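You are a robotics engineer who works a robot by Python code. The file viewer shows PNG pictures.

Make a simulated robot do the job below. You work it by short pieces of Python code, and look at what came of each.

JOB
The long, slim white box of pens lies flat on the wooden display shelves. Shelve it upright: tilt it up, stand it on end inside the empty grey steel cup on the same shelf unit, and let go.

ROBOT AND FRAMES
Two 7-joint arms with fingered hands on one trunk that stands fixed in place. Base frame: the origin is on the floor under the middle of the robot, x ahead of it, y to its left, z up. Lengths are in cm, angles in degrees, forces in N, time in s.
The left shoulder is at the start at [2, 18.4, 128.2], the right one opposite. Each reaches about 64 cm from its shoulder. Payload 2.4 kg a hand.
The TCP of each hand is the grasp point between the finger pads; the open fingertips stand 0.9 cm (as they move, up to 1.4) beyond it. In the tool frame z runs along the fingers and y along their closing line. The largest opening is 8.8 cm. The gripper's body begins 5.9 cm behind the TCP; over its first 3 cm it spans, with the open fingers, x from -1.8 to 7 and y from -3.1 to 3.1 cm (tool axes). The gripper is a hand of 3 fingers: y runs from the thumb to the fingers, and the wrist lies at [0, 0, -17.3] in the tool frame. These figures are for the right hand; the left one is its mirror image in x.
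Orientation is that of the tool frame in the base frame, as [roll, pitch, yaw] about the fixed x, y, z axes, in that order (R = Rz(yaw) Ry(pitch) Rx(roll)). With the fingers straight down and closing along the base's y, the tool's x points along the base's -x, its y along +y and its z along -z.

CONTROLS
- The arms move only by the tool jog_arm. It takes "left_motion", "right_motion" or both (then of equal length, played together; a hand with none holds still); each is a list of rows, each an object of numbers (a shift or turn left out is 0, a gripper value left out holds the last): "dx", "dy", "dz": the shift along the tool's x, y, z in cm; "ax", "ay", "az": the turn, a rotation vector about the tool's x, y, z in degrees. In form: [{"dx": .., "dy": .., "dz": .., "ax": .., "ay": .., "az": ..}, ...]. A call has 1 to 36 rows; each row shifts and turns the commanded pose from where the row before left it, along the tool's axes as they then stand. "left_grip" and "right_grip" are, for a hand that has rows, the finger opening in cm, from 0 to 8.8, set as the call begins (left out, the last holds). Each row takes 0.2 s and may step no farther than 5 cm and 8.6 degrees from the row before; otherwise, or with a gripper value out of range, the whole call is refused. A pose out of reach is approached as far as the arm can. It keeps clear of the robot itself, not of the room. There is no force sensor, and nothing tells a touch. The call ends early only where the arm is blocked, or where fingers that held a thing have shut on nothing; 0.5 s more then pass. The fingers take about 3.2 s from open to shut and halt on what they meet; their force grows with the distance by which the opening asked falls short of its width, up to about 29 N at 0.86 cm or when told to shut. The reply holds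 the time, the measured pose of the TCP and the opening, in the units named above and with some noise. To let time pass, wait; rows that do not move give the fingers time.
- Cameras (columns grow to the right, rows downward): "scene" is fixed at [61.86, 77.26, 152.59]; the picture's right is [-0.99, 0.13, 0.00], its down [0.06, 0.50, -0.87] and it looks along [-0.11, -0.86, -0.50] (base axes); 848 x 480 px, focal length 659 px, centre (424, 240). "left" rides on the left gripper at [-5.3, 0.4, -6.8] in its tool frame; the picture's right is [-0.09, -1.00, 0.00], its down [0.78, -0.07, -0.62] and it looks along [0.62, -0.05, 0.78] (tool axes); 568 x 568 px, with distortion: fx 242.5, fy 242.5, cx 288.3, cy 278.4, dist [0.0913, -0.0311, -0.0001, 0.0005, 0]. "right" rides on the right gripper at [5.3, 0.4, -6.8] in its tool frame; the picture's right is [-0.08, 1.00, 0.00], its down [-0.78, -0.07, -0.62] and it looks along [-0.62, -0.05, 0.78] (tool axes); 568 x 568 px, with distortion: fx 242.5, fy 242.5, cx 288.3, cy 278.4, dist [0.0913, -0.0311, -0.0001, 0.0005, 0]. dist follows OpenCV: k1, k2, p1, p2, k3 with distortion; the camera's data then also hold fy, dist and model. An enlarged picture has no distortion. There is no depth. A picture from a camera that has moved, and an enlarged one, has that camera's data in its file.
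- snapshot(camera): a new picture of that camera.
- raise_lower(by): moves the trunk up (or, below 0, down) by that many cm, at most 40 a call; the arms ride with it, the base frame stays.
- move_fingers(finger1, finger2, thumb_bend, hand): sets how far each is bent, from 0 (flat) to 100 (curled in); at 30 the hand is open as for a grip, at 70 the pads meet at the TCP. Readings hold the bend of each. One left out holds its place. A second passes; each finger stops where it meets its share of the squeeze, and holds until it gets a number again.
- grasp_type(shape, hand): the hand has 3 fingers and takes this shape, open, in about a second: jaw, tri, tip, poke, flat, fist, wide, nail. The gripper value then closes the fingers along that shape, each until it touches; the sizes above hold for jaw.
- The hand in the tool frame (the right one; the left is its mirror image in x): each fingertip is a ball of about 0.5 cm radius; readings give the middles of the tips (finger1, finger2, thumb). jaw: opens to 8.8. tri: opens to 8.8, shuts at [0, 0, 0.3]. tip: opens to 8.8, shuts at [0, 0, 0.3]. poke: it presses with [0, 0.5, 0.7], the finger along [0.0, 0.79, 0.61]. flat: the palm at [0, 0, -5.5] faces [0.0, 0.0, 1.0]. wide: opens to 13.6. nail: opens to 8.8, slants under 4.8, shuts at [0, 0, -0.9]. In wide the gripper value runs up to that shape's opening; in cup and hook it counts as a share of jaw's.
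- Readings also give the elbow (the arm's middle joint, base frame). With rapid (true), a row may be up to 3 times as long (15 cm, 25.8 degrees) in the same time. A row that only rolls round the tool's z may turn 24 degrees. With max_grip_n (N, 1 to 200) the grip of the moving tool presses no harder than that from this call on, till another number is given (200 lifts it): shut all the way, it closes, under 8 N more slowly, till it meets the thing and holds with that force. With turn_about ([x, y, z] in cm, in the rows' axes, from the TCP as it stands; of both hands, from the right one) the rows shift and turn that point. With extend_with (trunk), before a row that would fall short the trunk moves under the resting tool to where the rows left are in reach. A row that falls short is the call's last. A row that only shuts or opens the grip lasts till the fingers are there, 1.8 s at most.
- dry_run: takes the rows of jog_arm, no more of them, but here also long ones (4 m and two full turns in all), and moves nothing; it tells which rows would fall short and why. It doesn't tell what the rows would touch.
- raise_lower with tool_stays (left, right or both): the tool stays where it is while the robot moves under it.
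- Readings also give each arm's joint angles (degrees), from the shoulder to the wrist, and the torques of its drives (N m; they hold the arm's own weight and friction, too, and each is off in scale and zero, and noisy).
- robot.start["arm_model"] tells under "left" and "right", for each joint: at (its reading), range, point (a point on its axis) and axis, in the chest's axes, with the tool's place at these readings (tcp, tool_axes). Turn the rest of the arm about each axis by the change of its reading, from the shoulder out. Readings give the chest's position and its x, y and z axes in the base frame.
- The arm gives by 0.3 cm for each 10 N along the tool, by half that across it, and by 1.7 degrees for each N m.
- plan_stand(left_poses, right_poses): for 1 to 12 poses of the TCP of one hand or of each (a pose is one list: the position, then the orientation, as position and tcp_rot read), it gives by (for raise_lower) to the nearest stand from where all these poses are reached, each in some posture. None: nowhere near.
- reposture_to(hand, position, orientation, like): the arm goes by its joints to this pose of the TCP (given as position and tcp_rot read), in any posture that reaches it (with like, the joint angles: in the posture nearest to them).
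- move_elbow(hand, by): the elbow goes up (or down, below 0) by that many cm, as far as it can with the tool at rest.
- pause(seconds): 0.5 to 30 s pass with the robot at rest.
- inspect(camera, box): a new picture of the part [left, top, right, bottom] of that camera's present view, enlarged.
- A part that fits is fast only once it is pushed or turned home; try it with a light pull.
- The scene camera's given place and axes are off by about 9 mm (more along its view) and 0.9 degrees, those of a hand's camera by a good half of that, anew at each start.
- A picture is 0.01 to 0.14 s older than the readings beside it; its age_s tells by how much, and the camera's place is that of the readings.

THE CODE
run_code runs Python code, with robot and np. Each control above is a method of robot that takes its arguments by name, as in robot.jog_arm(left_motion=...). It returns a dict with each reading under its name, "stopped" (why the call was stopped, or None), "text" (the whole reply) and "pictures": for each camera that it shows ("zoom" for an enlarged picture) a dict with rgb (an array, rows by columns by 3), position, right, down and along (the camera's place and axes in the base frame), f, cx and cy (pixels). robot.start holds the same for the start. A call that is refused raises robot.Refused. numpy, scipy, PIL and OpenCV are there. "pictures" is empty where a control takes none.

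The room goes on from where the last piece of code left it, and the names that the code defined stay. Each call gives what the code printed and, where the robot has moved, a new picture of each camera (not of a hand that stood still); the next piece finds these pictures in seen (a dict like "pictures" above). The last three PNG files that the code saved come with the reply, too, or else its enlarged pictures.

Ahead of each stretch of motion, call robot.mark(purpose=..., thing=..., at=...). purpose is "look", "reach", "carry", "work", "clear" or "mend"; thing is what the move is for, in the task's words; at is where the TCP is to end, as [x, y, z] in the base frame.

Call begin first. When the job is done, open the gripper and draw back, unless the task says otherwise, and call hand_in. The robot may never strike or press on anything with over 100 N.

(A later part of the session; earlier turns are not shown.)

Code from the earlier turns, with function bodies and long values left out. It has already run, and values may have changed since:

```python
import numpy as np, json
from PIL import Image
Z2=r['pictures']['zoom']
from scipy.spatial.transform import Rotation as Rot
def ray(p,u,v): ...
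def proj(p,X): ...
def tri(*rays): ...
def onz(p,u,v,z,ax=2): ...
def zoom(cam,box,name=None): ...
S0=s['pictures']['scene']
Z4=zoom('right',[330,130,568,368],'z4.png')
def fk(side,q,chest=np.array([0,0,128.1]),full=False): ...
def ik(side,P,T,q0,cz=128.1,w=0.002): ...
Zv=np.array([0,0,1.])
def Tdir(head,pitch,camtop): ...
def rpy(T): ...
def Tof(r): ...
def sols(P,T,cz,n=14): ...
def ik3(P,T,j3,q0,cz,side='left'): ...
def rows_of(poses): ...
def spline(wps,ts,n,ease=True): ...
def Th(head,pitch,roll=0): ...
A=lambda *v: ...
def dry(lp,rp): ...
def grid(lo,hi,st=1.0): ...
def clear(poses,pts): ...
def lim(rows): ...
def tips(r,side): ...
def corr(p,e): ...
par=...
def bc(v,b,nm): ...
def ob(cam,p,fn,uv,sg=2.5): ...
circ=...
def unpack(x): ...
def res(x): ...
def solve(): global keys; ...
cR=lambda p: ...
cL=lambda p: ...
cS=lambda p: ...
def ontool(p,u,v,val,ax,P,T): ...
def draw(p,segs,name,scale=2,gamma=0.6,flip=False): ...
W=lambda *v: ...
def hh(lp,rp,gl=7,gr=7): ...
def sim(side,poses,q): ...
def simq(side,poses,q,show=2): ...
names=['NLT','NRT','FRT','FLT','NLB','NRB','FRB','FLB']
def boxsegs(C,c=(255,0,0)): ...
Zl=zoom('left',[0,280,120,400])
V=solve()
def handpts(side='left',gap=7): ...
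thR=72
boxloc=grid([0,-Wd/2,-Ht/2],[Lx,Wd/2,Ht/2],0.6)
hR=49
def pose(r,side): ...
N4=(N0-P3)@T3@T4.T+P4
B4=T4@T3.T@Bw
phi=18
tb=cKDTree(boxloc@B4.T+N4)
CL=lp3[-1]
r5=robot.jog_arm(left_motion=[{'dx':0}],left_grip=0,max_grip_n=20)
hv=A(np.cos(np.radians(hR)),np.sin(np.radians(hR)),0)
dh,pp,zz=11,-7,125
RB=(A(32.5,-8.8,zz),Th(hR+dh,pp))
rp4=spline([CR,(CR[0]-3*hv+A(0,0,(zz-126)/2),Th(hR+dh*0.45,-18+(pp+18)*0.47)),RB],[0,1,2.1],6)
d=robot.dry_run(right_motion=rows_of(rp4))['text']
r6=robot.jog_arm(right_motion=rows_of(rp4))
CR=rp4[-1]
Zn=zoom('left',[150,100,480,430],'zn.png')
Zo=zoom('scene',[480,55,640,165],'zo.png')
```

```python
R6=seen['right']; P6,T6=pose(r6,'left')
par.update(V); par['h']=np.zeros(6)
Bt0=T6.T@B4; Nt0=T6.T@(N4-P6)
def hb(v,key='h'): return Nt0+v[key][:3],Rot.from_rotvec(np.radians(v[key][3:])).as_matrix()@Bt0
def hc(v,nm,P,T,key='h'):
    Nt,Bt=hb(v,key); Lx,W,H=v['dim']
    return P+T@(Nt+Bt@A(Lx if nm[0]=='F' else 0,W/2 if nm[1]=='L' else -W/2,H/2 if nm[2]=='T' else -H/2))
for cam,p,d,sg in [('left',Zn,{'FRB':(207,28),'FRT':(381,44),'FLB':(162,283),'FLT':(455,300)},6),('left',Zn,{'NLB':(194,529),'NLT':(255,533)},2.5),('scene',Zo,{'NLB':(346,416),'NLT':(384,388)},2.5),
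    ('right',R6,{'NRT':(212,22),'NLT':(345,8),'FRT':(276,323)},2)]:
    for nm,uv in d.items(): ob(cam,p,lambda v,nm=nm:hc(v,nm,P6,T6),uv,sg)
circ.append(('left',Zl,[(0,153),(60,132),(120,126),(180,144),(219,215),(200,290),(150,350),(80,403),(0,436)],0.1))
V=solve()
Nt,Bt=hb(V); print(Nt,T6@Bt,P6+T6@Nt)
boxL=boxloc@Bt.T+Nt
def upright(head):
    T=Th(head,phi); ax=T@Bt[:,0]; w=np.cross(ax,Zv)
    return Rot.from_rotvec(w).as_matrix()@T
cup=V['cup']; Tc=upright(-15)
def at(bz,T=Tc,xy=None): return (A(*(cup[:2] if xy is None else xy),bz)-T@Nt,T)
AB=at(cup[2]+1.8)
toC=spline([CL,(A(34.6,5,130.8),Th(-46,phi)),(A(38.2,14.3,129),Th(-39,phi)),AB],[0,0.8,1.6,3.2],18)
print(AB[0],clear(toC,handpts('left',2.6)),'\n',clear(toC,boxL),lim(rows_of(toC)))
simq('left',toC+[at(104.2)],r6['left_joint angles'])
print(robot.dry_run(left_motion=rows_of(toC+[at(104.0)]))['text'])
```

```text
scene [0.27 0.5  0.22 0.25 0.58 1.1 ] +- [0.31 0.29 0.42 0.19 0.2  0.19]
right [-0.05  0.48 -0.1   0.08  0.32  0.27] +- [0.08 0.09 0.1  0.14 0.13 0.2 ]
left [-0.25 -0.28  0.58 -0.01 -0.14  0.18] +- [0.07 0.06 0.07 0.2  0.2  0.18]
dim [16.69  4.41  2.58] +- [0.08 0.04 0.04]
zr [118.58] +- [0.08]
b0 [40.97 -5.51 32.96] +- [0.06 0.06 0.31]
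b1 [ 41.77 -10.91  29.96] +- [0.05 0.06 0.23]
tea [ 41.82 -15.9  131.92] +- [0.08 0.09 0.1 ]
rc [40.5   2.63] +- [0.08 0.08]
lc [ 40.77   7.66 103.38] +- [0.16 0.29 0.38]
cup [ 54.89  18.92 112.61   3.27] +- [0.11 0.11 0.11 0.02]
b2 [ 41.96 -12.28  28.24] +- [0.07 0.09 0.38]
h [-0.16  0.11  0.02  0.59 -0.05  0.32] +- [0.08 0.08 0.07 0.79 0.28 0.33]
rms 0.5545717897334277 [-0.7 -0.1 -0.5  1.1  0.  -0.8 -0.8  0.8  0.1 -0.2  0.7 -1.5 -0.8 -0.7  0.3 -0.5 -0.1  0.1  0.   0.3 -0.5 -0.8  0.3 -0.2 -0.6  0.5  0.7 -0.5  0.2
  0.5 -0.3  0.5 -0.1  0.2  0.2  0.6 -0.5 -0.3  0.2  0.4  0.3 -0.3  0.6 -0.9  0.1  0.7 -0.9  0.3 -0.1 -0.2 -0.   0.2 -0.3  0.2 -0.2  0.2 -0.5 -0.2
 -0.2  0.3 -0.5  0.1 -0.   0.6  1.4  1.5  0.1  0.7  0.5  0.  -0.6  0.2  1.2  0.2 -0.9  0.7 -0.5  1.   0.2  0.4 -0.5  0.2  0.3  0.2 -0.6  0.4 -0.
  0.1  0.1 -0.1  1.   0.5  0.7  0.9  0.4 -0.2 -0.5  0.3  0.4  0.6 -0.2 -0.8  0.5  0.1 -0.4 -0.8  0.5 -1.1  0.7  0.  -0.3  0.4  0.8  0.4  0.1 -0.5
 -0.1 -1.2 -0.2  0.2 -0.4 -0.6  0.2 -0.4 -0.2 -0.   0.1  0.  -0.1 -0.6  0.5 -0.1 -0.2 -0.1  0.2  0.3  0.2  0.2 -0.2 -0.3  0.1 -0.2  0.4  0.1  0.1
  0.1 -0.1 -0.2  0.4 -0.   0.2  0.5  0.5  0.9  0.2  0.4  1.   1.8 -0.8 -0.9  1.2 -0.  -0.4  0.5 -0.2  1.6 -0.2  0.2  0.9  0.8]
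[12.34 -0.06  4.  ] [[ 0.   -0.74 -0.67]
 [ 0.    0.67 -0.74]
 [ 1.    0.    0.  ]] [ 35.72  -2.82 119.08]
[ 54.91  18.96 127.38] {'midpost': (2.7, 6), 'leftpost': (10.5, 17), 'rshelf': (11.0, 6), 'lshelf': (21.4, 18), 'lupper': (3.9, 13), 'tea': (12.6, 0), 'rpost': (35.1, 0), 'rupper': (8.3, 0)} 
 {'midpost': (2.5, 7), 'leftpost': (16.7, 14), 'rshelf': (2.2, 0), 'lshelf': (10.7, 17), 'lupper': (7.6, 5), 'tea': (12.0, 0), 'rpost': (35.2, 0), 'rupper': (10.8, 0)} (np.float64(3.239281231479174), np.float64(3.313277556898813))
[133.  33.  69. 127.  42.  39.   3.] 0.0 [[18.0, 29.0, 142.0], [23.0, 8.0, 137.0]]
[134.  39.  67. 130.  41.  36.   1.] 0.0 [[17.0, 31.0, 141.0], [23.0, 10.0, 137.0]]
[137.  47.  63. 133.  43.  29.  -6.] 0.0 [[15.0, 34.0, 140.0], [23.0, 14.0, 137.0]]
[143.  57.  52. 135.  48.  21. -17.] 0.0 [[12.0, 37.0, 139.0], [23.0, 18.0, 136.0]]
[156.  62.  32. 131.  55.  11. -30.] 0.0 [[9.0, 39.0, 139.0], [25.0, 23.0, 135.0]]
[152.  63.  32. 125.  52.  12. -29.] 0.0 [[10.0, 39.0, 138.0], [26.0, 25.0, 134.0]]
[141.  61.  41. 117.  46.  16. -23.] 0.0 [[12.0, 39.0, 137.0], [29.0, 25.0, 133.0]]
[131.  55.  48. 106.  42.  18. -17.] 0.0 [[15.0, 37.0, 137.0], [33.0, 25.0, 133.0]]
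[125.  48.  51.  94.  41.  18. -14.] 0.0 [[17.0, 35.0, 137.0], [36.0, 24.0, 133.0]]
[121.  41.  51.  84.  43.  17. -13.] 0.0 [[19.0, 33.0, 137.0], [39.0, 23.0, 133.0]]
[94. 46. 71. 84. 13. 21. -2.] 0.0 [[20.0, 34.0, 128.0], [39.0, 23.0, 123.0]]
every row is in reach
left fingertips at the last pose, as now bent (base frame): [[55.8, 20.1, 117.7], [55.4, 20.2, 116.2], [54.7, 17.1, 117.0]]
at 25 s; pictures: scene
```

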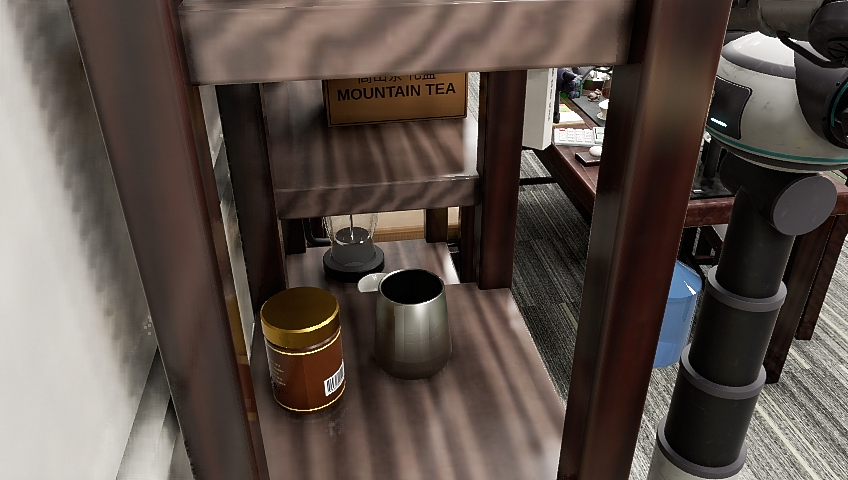

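```python
robot.mark(purpose='carry',thing='white box of pens',at=[float(v) for v in AB[0]])
r7=robot.jog_arm(left_motion=rows_of(toC)); CL=toC[-1]
print(r7['text'])
Zp=zoom('left',[205,310,365,470],'zp.png'); Zq=zoom('scene',[330,215,500,330],'zq.png'); Zr=zoom('scene',[280,70,560,400],'zr.png')
P7,T7=pose(r7,'left'); print(P7+T7@Nt,T7@Bt)
```

```text
time: 29.4
left_position: [54.97, 18.89, 127.33]
left_tcp_rot: [-179.3, 72.1, 165.6]
left_finger_gap: 2.07
left_shape: jaw
left_bend: [63.0, 63.0, 59.0]
left_fingertips: [[-0.8, 1.36, 0.28], [0.8, 1.37, 0.25], [0.06, -1.71, 0.22]]
left_joint angles: [120.7, 41.7, 52.1, 84.4, 43.3, 17.5, -14.0]
left_joint torques: [7.26, -0.78, 3.19, -0.94, -0.22, -0.09, 0.03]
left_elbow: [19.25, 32.89, 136.54]
right_position: [32.51, -8.71, 125.03]
right_tcp_rot: [-1.4, 82.9, 58.4]
right_finger_gap: 6.91
right_shape: jaw
right_bend: [38.0, 38.0, 40.0]
right_fingertips: [[0.81, 4.05, 0.5], [-0.75, 4.01, 0.42], [-0.01, -4.11, 0.26]]
right_joint angles: [44.8, 72.8, 125.3, 133.5, -140.5, 6.0, -54.1]
right_joint torques: [4.1, 3.02, 2.84, 0.67, 0.04, 0.26, 0.0]
right_elbow: [9.6, -40.7, 122.84]
left joints allow a turn about the tool's z of: [340.0, -240.0]
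trunk travel left (down, up): [-49.5, 33.5]
chest position: [0.12, 0.12, 128.14]
chest axes: [[1.0, 0.0, -0.0003], [0.0, 1.0, -0.0001], [0.0003, 0.0001, 1.0]]
[ 54.95  18.78 114.36] [[-0.   -0.96 -0.27]
 [ 0.01  0.27 -0.96]
 [ 1.   -0.    0.01]]
at 29 s; pictures: scene, left, zp.png, zq.png, zr.png
```

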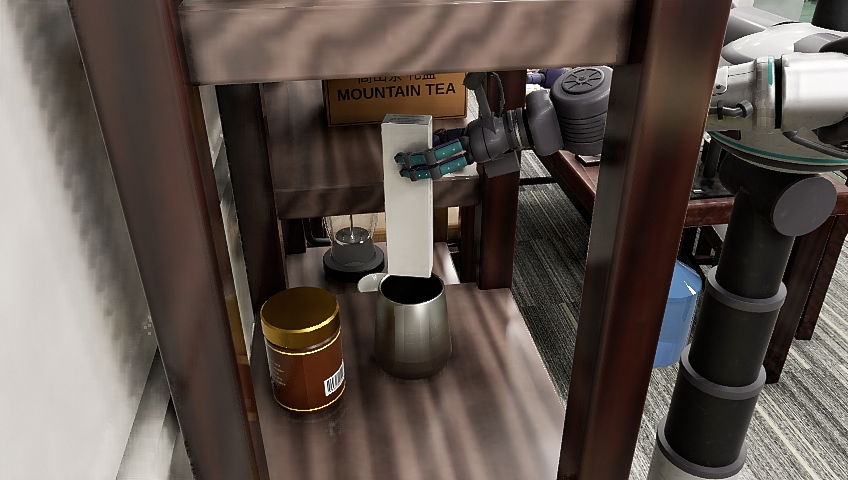

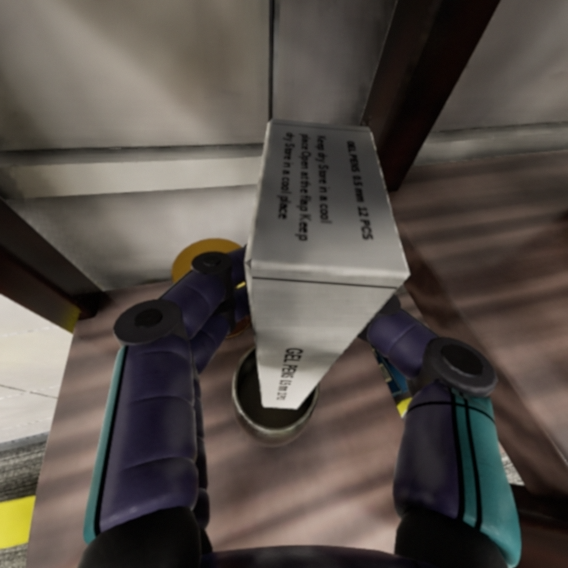

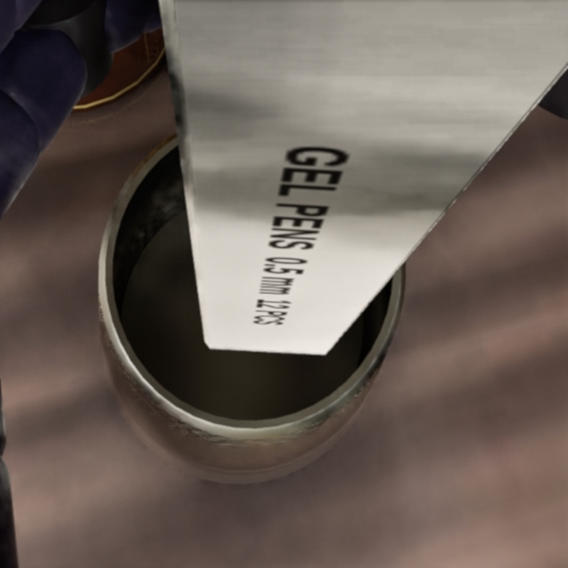

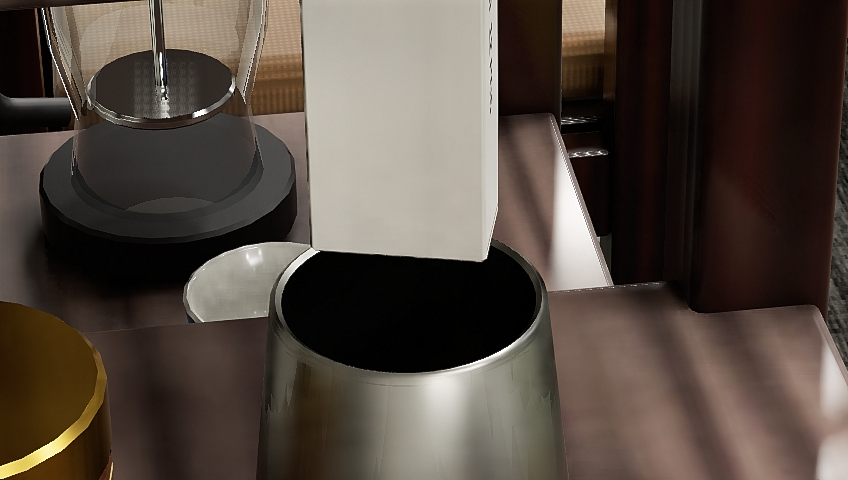

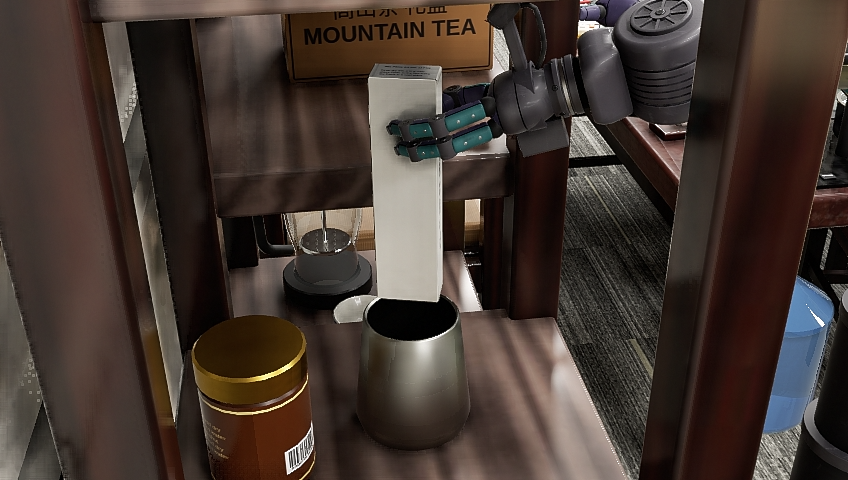

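```python
par.update(V)
for cam,p,d,sg in [('left',Zp,{'NLB':(205,349),'NLT':(327,355)},4),('scene',Zq,{'NLB':(487,262),'NRB':(311,249),'NLT':(498,208)},2.5),('scene',Zr,{'FRB':(368,77),'FRT':(376,64),'FLT':(442,66)},2)]:
    for nm,uv in d.items(): ob(cam,p,lambda v,nm=nm:hc(v,nm,P7,T7),uv,sg)
circ.append(('left',Zp,[(176,148),(140,185),(119,230),(113,275),(121,325),(146,370),(190,406),(250,420),(305,409),(350,377),(380,330),(391,290)],0.06))
circ.append(('scene',Zq,[(282,300),(537,296),(410,372),(330,356),(490,355),(310,256)],0.06))
import io,contextlib
with contextlib.redirect_stdout(io.StringIO()): V=solve()
Nt,Bt=hb(V); cup=V['cup']; print('cup',cup,'box bottom',P7+T7@Nt,'axis',(T7@Bt[:,0]*57.3),'shelf',V['lc'],V['dim'])
pts=[(186,210),(150,243),(130,277),(120,312),(362,325),(358,362)]
for z in (103,104,105,106,107): print(z,np.array([np.linalg.norm(onz(cL(Zp),*uv,z)[:2]-cup[:2]) for uv in pts]))
L7=seen['left']
print('shelf rear-left corner',[onz(cL(L7),77,332,z) for z in (103,103.5,104)],onz(cR(Z4),531,137,103.4))
def ring(c,z,r,col): 
    t=np.linspace(0,2*np.pi,41); X=np.stack([c[0]+r*np.cos(t),c[1]+r*np.sin(t),0*t+z],1); return [(X[i],X[i+1],col) for i in range(40)]
C7=[hc(V,k,P7,T7) for k in names]; dz=A(0,0,cup[2]-(P7+T7@Nt)[2])
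sg=ring(cup,cup[2],cup[3],(0,255,0))+[(C7[i]+dz,C7[j]+dz,(255,0,0)) for i,j in [(0,1),(1,5),(5,4),(4,0)]]
draw(cL(Zp),sg,'a.png',2,0.5); draw(cS(Zr),sg+ring(cup,103.4,3.3,(0,255,255)),'b.png',1,0.7)
```

```text
cup [ 55.03  18.9  112.46   3.28] box bottom [ 54.99  18.61 114.33] axis [-0.04  0.96 57.29] shelf [ 40.68   7.32 103.03] [16.78  4.44  2.58]
103 [3.98 3.92 3.92 3.94 3.99 4.  ]
104 [3.75 3.74 3.78 3.83 3.84 3.89]
105 [3.52 3.56 3.64 3.73 3.7  3.78]
106 [3.3  3.39 3.51 3.64 3.57 3.68]
107 [3.08 3.22 3.39 3.55 3.44 3.59]
shelf rear-left corner [array([ 67.97,  40.37, 103.  ]), array([ 67.71,  40.05, 103.5 ]), array([ 67.44,  39.74, 104.  ])] [ 39.8   37.68 103.4 ]
at 29 s; pictures: a.png, b.png
```

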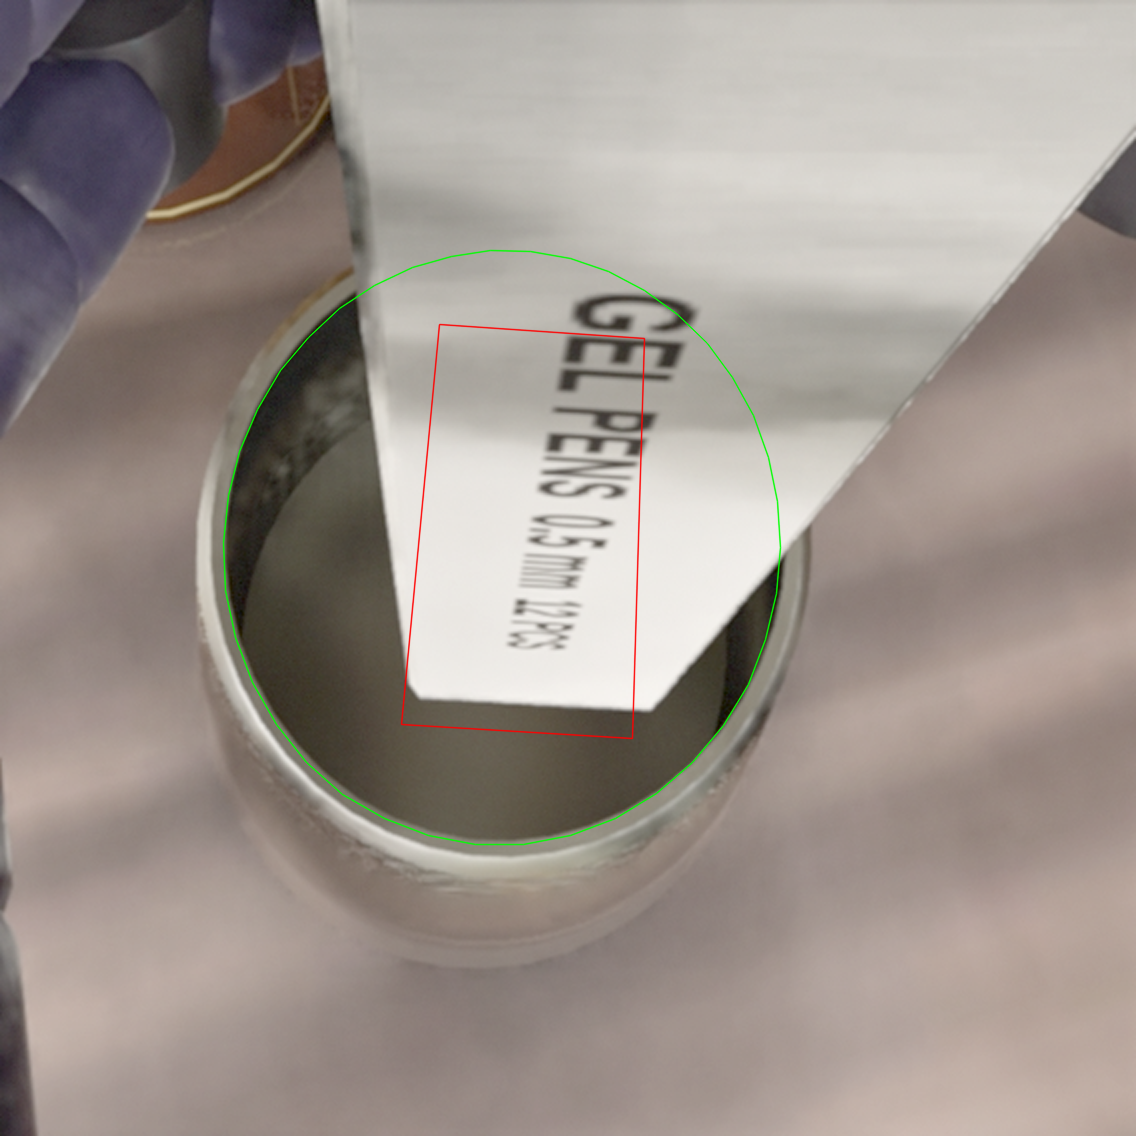

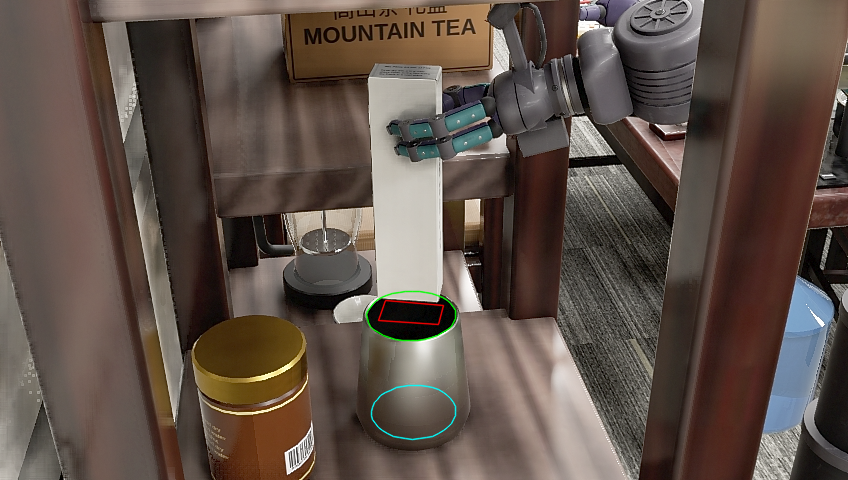

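```python
for z in (102.5,103,103.5,104):
    print(z,np.array([np.linalg.norm(onz(cS(Z2),*uv,z)[:2]-cup[:2]) for uv in [(320,404),(388,418),(450,403)]]),np.array([np.linalg.norm(onz(cL(Zp),*uv,z)[:2]-cup[:2]) for uv in [(240,484),(300,471)]]))
# commanded pose corrected by the measured error of the box
def target(bz,r,C):
    P,T=pose(r,'left'); ax=T@Bt[:,0]; dRm=Rot.from_rotvec(np.cross(ax,Zv)).as_matrix()
    Pd=A(*cup[:2],bz)-dRm@T@Nt
    return C[0]+(Pd-P),dRm@C[1]
w1=target(112.6,r7,CL); w2=target(104.2,r7,CL)
lp5=spline([CL,w1,w2],[0,2.4,10.5],12)
print(w1[0],w2[0],clear(lp5,handpts('left',2.6)))
robot.mark(purpose='carry',thing='white box of pens',at=[float(v) for v in w2[0]])
r8=robot.jog_arm(left_motion=rows_of(lp5)); CL=lp5[-1]
print(r8['text'])
P8,T8=pose(r8,'left'); print(P8+T8@Nt,T8@Bt[:,0]*57.3)
Zs=zoom('left',[150,100,480,430],'zs.png'); Zt=zoom('scene',[300,190,540,400],'zt.png')
```

```text
102.5 [3.66 3.48 3.56] [4.47 4.58]
103 [4.07 4.04 4.  ] [4.46 4.56]
103.5 [4.52 4.61 4.48] [4.46 4.55]
104 [4.99 5.17 4.97] [4.45 4.53]
[ 54.96  19.03 125.65] [ 54.96  19.03 117.25] {'midpost': (10.1, 0), 'leftpost': (10.6, 12), 'rshelf': (11.2, 12), 'lshelf': (11.3, 12), 'lupper': (4.3, 0), 'tea': (31.8, 0), 'rpost': (56.7, 0), 'rupper': (17.1, 0)}
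time: 32.1
left_position: [55.09, 18.93, 117.25]
left_tcp_rot: [177.4, 71.8, 162.5]
left_finger_gap: 2.07
left_shape: jaw
left_bend: [63.0, 63.0, 59.0]
left_fingertips: [[-0.8, 1.36, 0.28], [0.8, 1.37, 0.25], [0.06, -1.71, 0.22]]
left_joint angles: [94.5, 45.4, 69.7, 83.5, 12.6, 21.2, -1.5]
left_joint torques: [7.4, -0.22, 3.27, -0.41, -0.18, -0.08, 0.05]
left_elbow: [20.71, 34.01, 128.76]
right_position: [32.52, -8.72, 125.02]
right_tcp_rot: [-1.4, 82.9, 58.4]
right_finger_gap: 6.91
right_shape: jaw
right_bend: [38.0, 38.0, 40.0]
right_fingertips: [[0.81, 4.05, 0.5], [-0.75, 4.01, 0.42], [-0.01, -4.11, 0.26]]
right_joint angles: [44.8, 72.8, 125.3, 133.5, -140.5, 6.0, -54.1]
right_joint torques: [3.87, 3.01, 2.94, 0.72, 0.04, 0.27, 0.02]
right_elbow: [9.6, -40.7, 122.84]
left joints allow a turn about the tool's z of: [320.0, -240.0]
trunk travel left (down, up): [-49.5, 33.5]
chest position: [0.13, 0.11, 128.14]
chest axes: [[1.0, 0.0, -0.0003], [0.0, 1.0, 0.0], [0.0003, 0.0, 1.0]]
[ 55.11  18.9  104.25] [-0.03 -0.1  57.3 ]
at 32 s; pictures: scene, left, zs.png, zt.png
```

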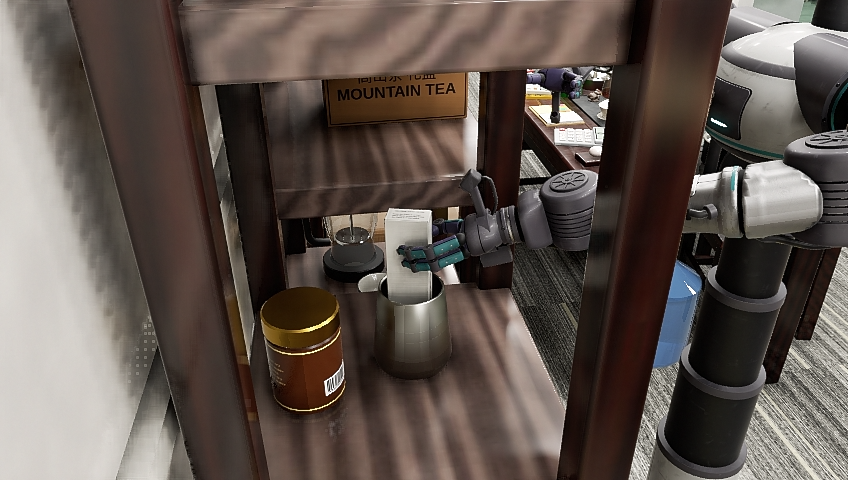

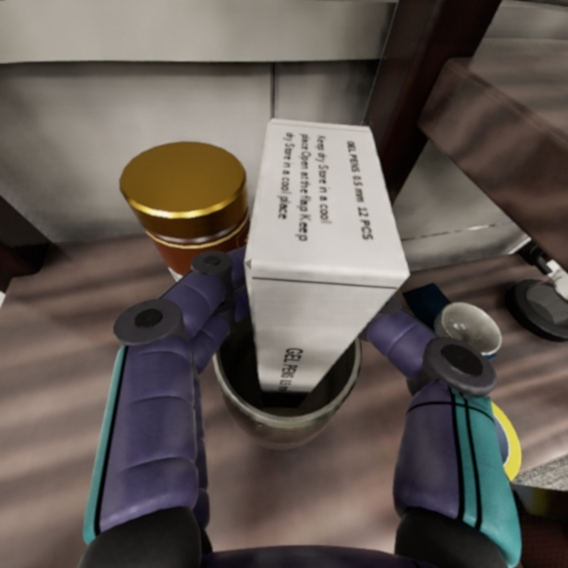

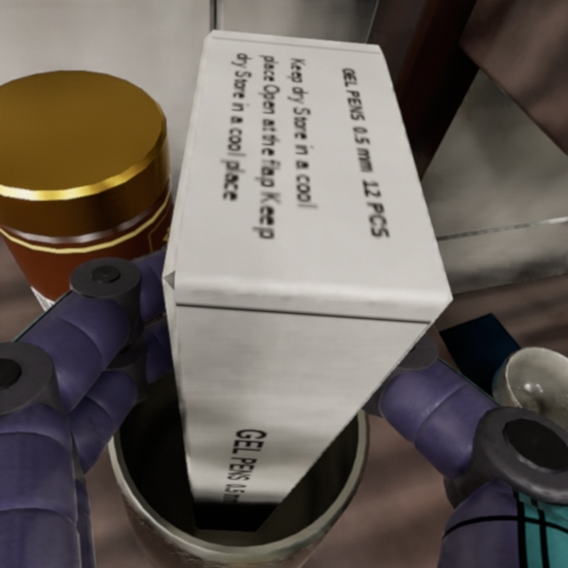

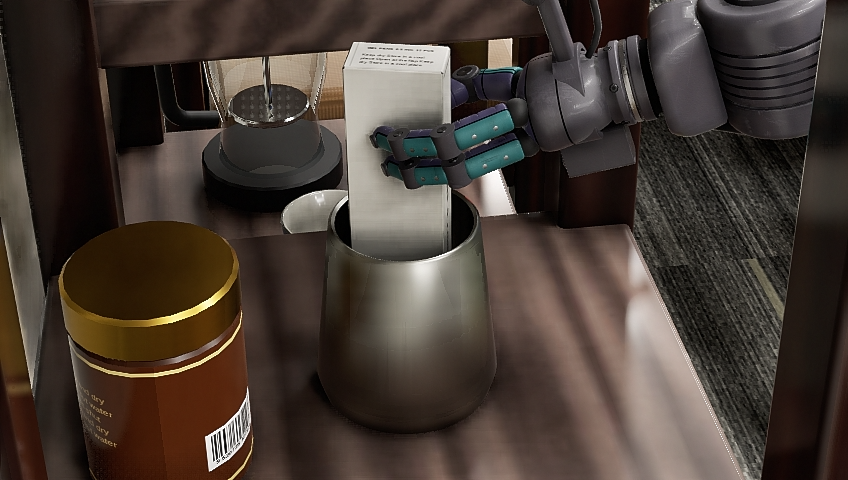

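```python
L8=seen['left']
from scipy.ndimage import map_coordinates, gaussian_filter
def gray(p): return gaussian_filter(p['rgb'].astype(float).mean(2),1.0)
g7,g8=gray(L7),gray(L8)
for nm,(u0,u1,v0,v1) in {'left':(2,75,330,500),'mid':(220,380,470,535)}.items():
    U,Vv=np.meshgrid(np.arange(u0,u1,3),np.arange(v0,v1,3)); q8=cL(L8)
    D=np.array([ray(q8,u,v)[1] for u,v in zip(U.ravel(),Vv.ravel())]); a8=g8[Vv,U]
    out=[]
    for z in np.arange(101.5,104.6,0.25):
        X=q8['position']+D*((z-q8['position'][2])/D[:,2])[:,None]; uv=proj(cL(L7),X)
        b=map_coordinates(g7,[uv[:,1],uv[:,0]],order=1).reshape(U.shape)
        x=a8-gaussian_filter(a8,5); y=b-gaussian_filter(b,5)
        out.append((float(z),round(float(np.corrcoef(x.ravel(),y.ravel())[0,1]),3)))
    print(nm,out)
Zu=zoom('left',[200,310,370,480]); draw(Zu,[],'a.png',2,0.4)
```

```text
left [(101.5, 0.214), (101.75, 0.207), (102.0, 0.2), (102.25, 0.191), (102.5, 0.181), (102.75, 0.171), (103.0, 0.159), (103.25, 0.146), (103.5, 0.132), (103.75, 0.118), (104.0, 0.104), (104.25, 0.09), (104.5, 0.076)]
mid [(101.5, 0.862), (101.75, 0.866), (102.0, 0.869), (102.25, 0.871), (102.5, 0.872), (102.75, 0.873), (103.0, 0.872), (103.25, 0.869), (103.5, 0.866), (103.75, 0.861), (104.0, 0.856), (104.25, 0.849), (104.5, 0.84)]
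at 32 s; pictures: a.png
```

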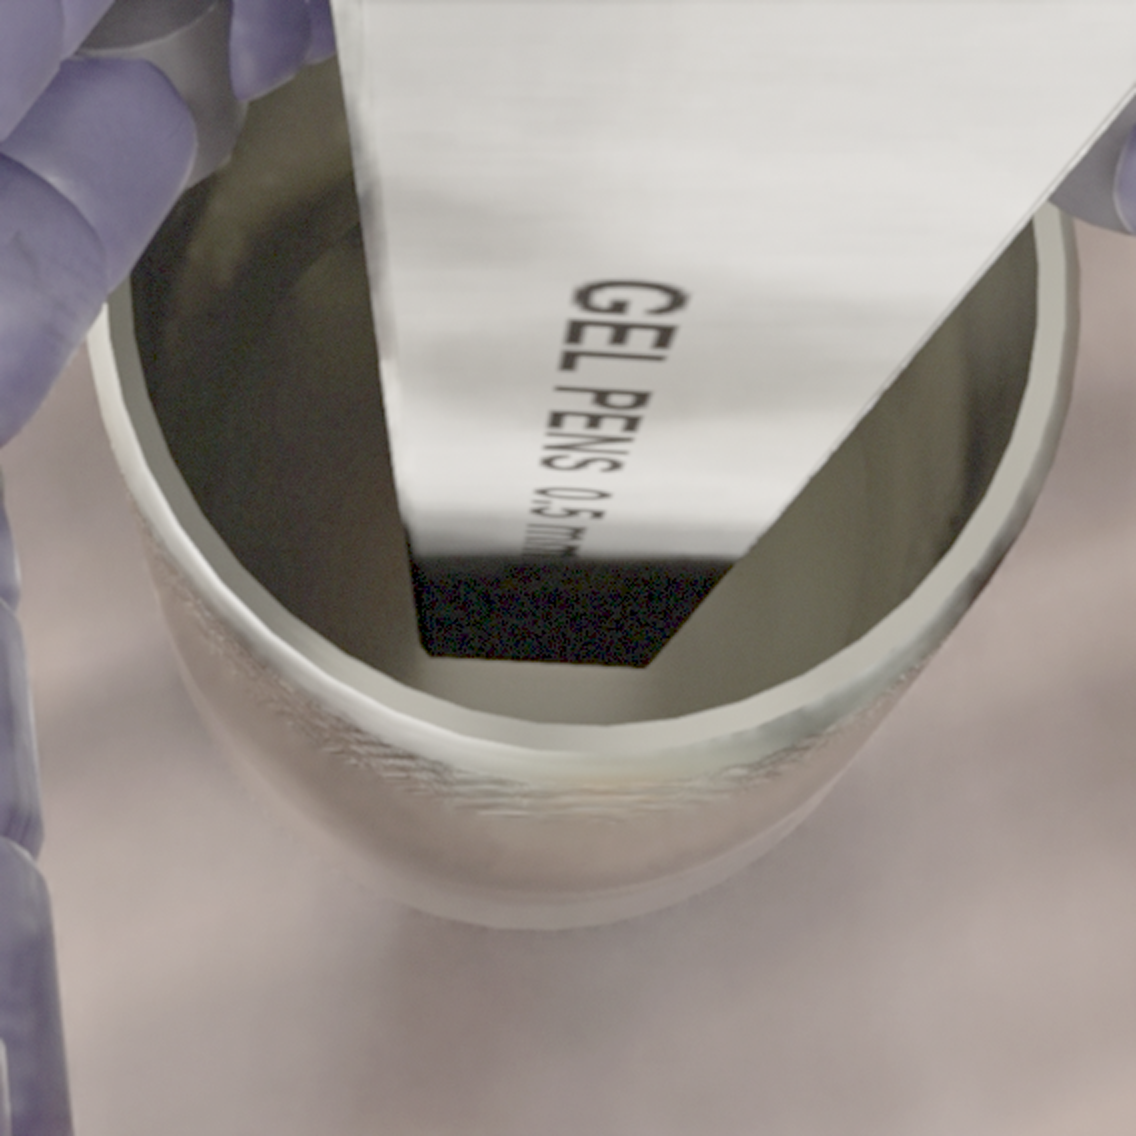

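```python
def jz(q):
    q=np.array(q,float); p0=fk('left',q)[0]
    return np.array([(fk('left',q+np.eye(7)[i]*0.1)[0]-p0)[2]/100/np.radians(0.1) for i in range(7)])
J=jz(r8['left_joint angles']); t0=np.array(r8['left_joint torques']); print(J)
robot.mark(purpose='carry',thing='white box of pens',at=[float(v) for v in CL[0]-A(0,0,1.1)])
for i in range(5):
    nx=(CL[0]-A(0,0,0.5 if i==0 else 0.3),CL[1])
    r9=robot.jog_arm(left_motion=rows_of([CL,nx])); CL=nx
    dt=np.array(r9['left_joint torques'])-t0; F=-(J@dt)/(J@J)
    print(CL[0][2].round(2),r9['left_position'],r9['left_tcp_rot'],dt,round(F,1),r9['stopped'])
    if F>2.0 or r9['stopped']: break
Zs2=zoom('left',[150,100,480,430],'zs.png'); Zt2=zoom('scene',[300,190,540,400],'zt.png')
```

```text
[ 0.53 -0.    0.37 -0.06 -0.06 -0.    0.  ]
116.75 [55.05, 18.93, 116.82] [177.3, 72.0, 162.5] [ 0.41  0.19 -0.13  0.15  0.03  0.05 -0.02] -0.4 None
116.45 [55.03, 19.02, 116.65] [177.3, 72.0, 162.5] [-0.72 -0.08 -0.51 -0.08  0.05 -0.04 -0.02] 1.3 None
116.15 [55.02, 18.99, 116.32] [177.2, 72.0, 162.5] [-2.89  0.32 -2.67  0.7   0.42  0.   -0.03] 6.1 None
at 34 s; pictures: scene, left, zs.png, zt.png
```

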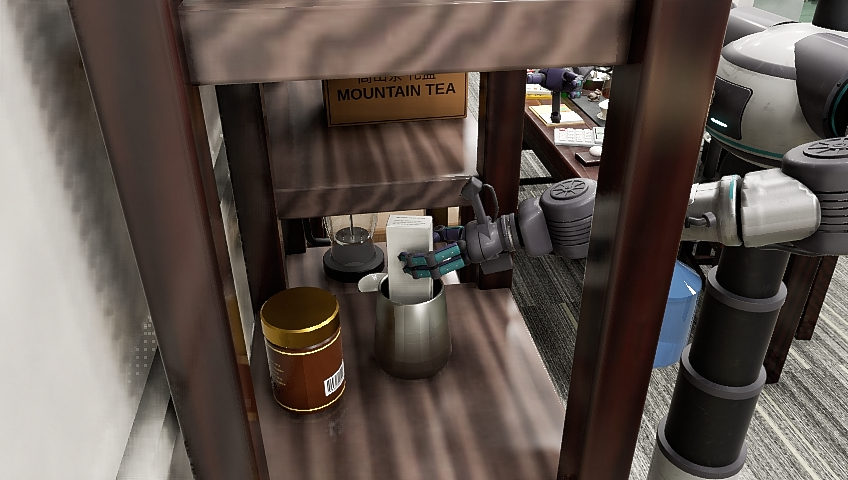

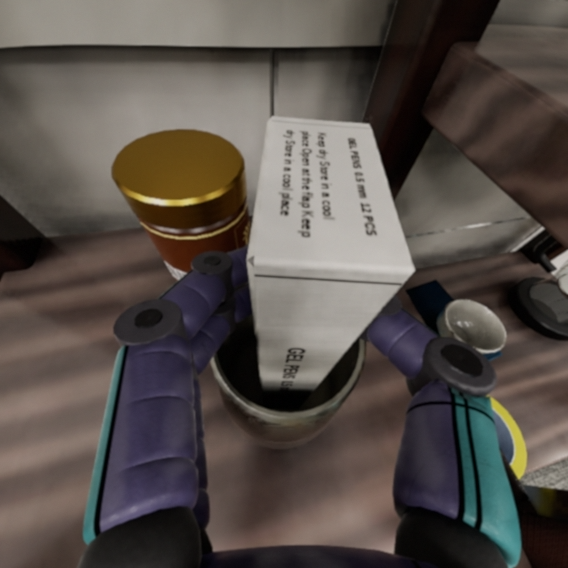

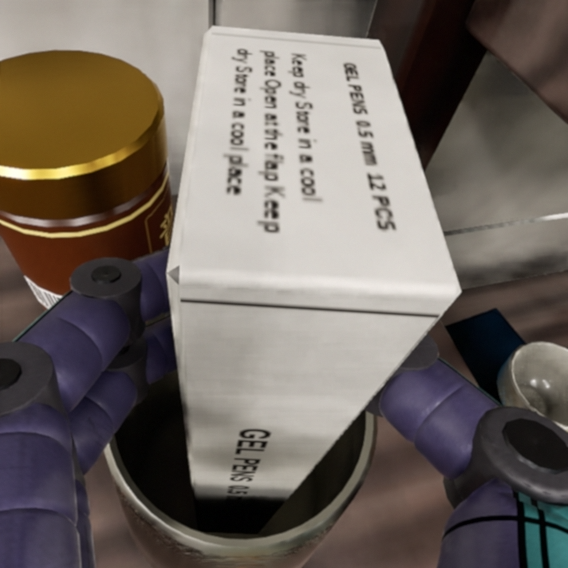

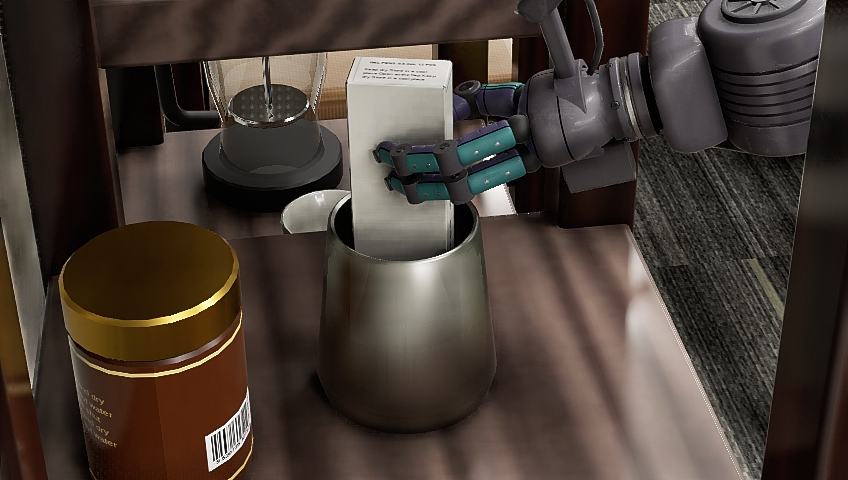

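```python
hz=CL[1][:,2].copy(); hz[2]=0; hz/=np.linalg.norm(hz)
END=(CL[0]-18*hz+A(0,0,4),CL[1])
lp6=spline([CL,END],[0,1],9)
print(END[0],clear(lp6,handpts('left',6)))
d=robot.dry_run(left_motion=rows_of(lp6))['text']; print(d); assert 'every row' in d
robot.mark(purpose='clear',thing='white box of pens',at=[float(v) for v in END[0]])
r10=robot.jog_arm(left_motion=[{'dx':0}],left_grip=6.0)
print(r10['left_finger_gap'],r10['left_bend'],r10['stopped'])
assert r10['left_finger_gap']>5.3
r10=robot.jog_arm(left_motion=rows_of(lp6)); CL=lp6[-1]
print(r10['text'])
Zv1=zoom('scene',[300,190,540,400],'zt.png')
```

```text
[ 37.55  23.59 120.15] {'midpost': (9.1, 4), 'leftpost': (9.3, 9), 'rshelf': (9.6, 0), 'lshelf': (10.2, 0), 'lupper': (13.3, 6), 'tea': (30.3, 0), 'rpost': (55.5, 0), 'rupper': (24.9, 4)}
every row is in reach
left fingertips at the last pose, as now bent (base frame): [[38.4, 24.6, 120.9], [38.0, 24.8, 119.4], [37.3, 21.7, 120.1]]
5.8 [43.0, 43.0, 44.0] None
time: 38.1
left_position: [37.43, 23.45, 120.11]
left_tcp_rot: [177.3, 71.9, 162.5]
left_finger_gap: 5.82
left_shape: jaw
left_bend: [43.0, 43.0, 44.0]
left_fingertips: [[-0.86, 3.52, 0.45], [0.83, 3.54, 0.37], [-0.01, -3.65, 0.29]]
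left_joint angles: [103.5, 88.7, 68.6, 136.9, 18.1, 35.3, -17.4]
left_joint torques: [2.9, -0.41, 2.58, -0.11, -0.1, -0.18, 0.0]
left_elbow: [5.14, 42.17, 127.77]
right_position: [32.34, -8.82, 125.06]
right_tcp_rot: [-1.5, 83.0, 58.4]
right_finger_gap: 6.91
right_shape: jaw
right_bend: [38.0, 38.0, 40.0]
right_fingertips: [[0.81, 4.05, 0.5], [-0.75, 4.01, 0.42], [-0.01, -4.11, 0.26]]
right_joint angles: [44.7, 72.8, 125.3, 133.5, -140.5, 6.0, -54.2]
right_joint torques: [3.6, 2.86, 2.98, 0.64, 0.04, 0.23, 0.01]
right_elbow: [9.57, -40.51, 122.63]
left joints allow a turn about the tool's z of: [150.0, -190.0]
trunk travel left (down, up): [-49.5, 33.5]
chest position: [0.09, -0.05, 128.13]
chest axes: [[1.0, 0.0, 0.0], [0.0, 1.0, 0.0], [0.0, 0.0, 1.0]]
at 38 s; pictures: scene, left, zt.png
```

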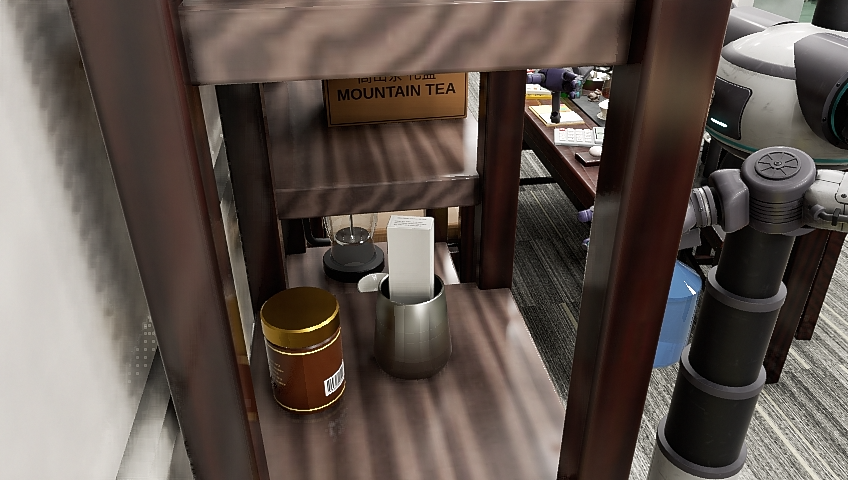

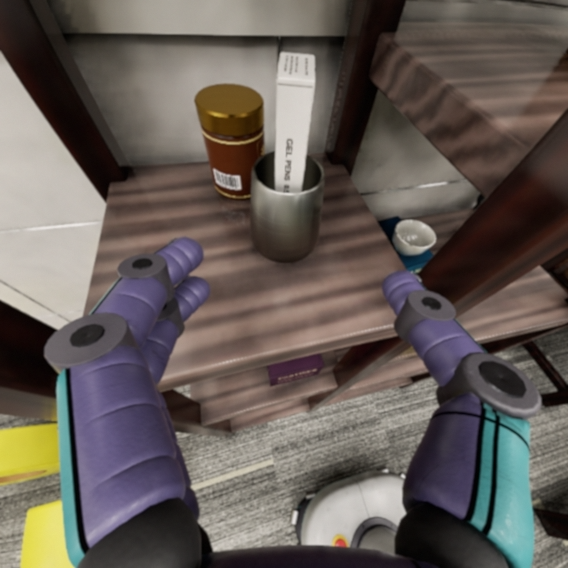

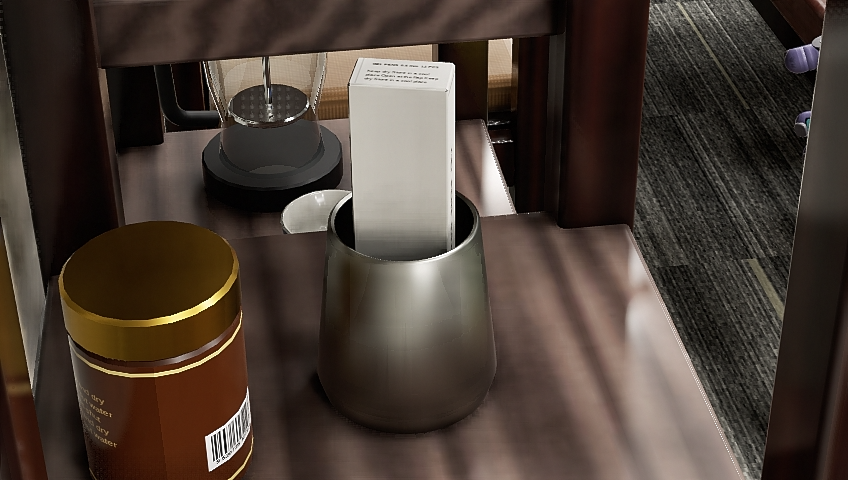

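```python
robot.pause(seconds=1.0)
Zv2=zoom('scene',[300,190,540,400]); Sf=robot.snapshot(camera='scene')['pictures']['scene']
print((np.abs(gray(Zv1)-gray(Zv2))>25).sum())
Image.fromarray(((S0['rgb'].astype(int)+Sf['rgb'])//2).astype(np.uint8)).save('blend.png')
zoom('left',[170,35,410,275],'fin.png');
```

```text
71
at 39 s; pictures: scene, blend.png, fin.png
```

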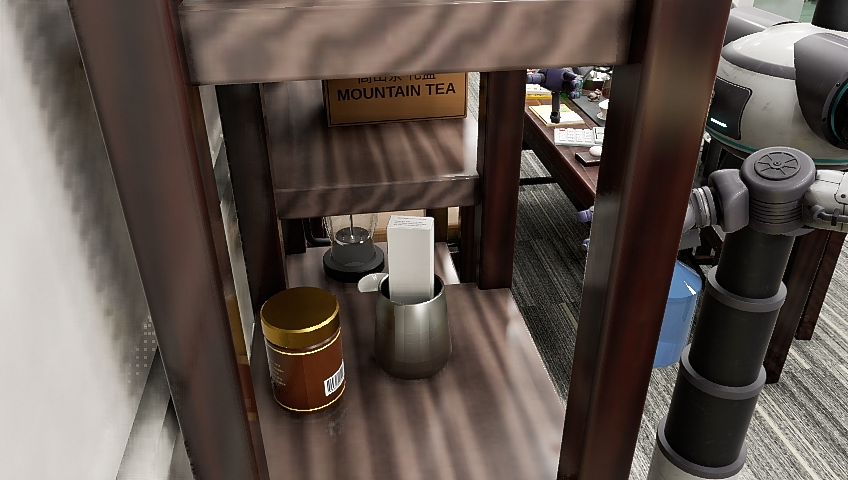

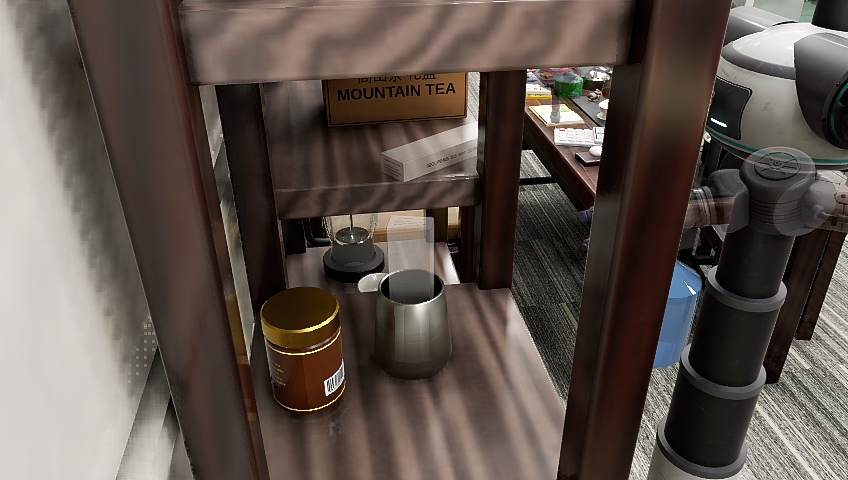

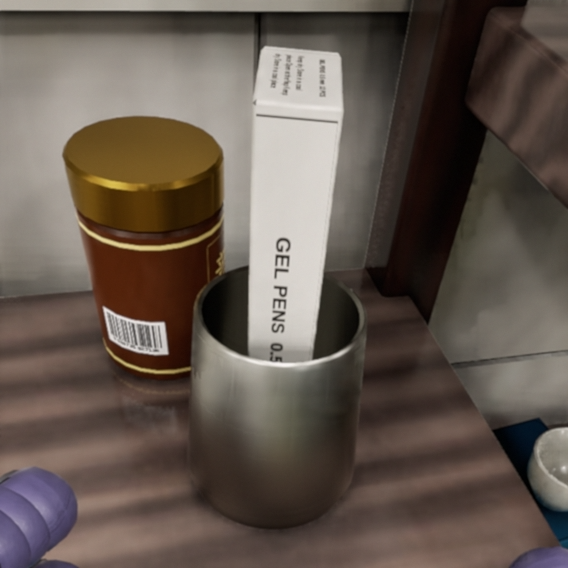

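Request:
hand_in()

```text
Handed in.
```

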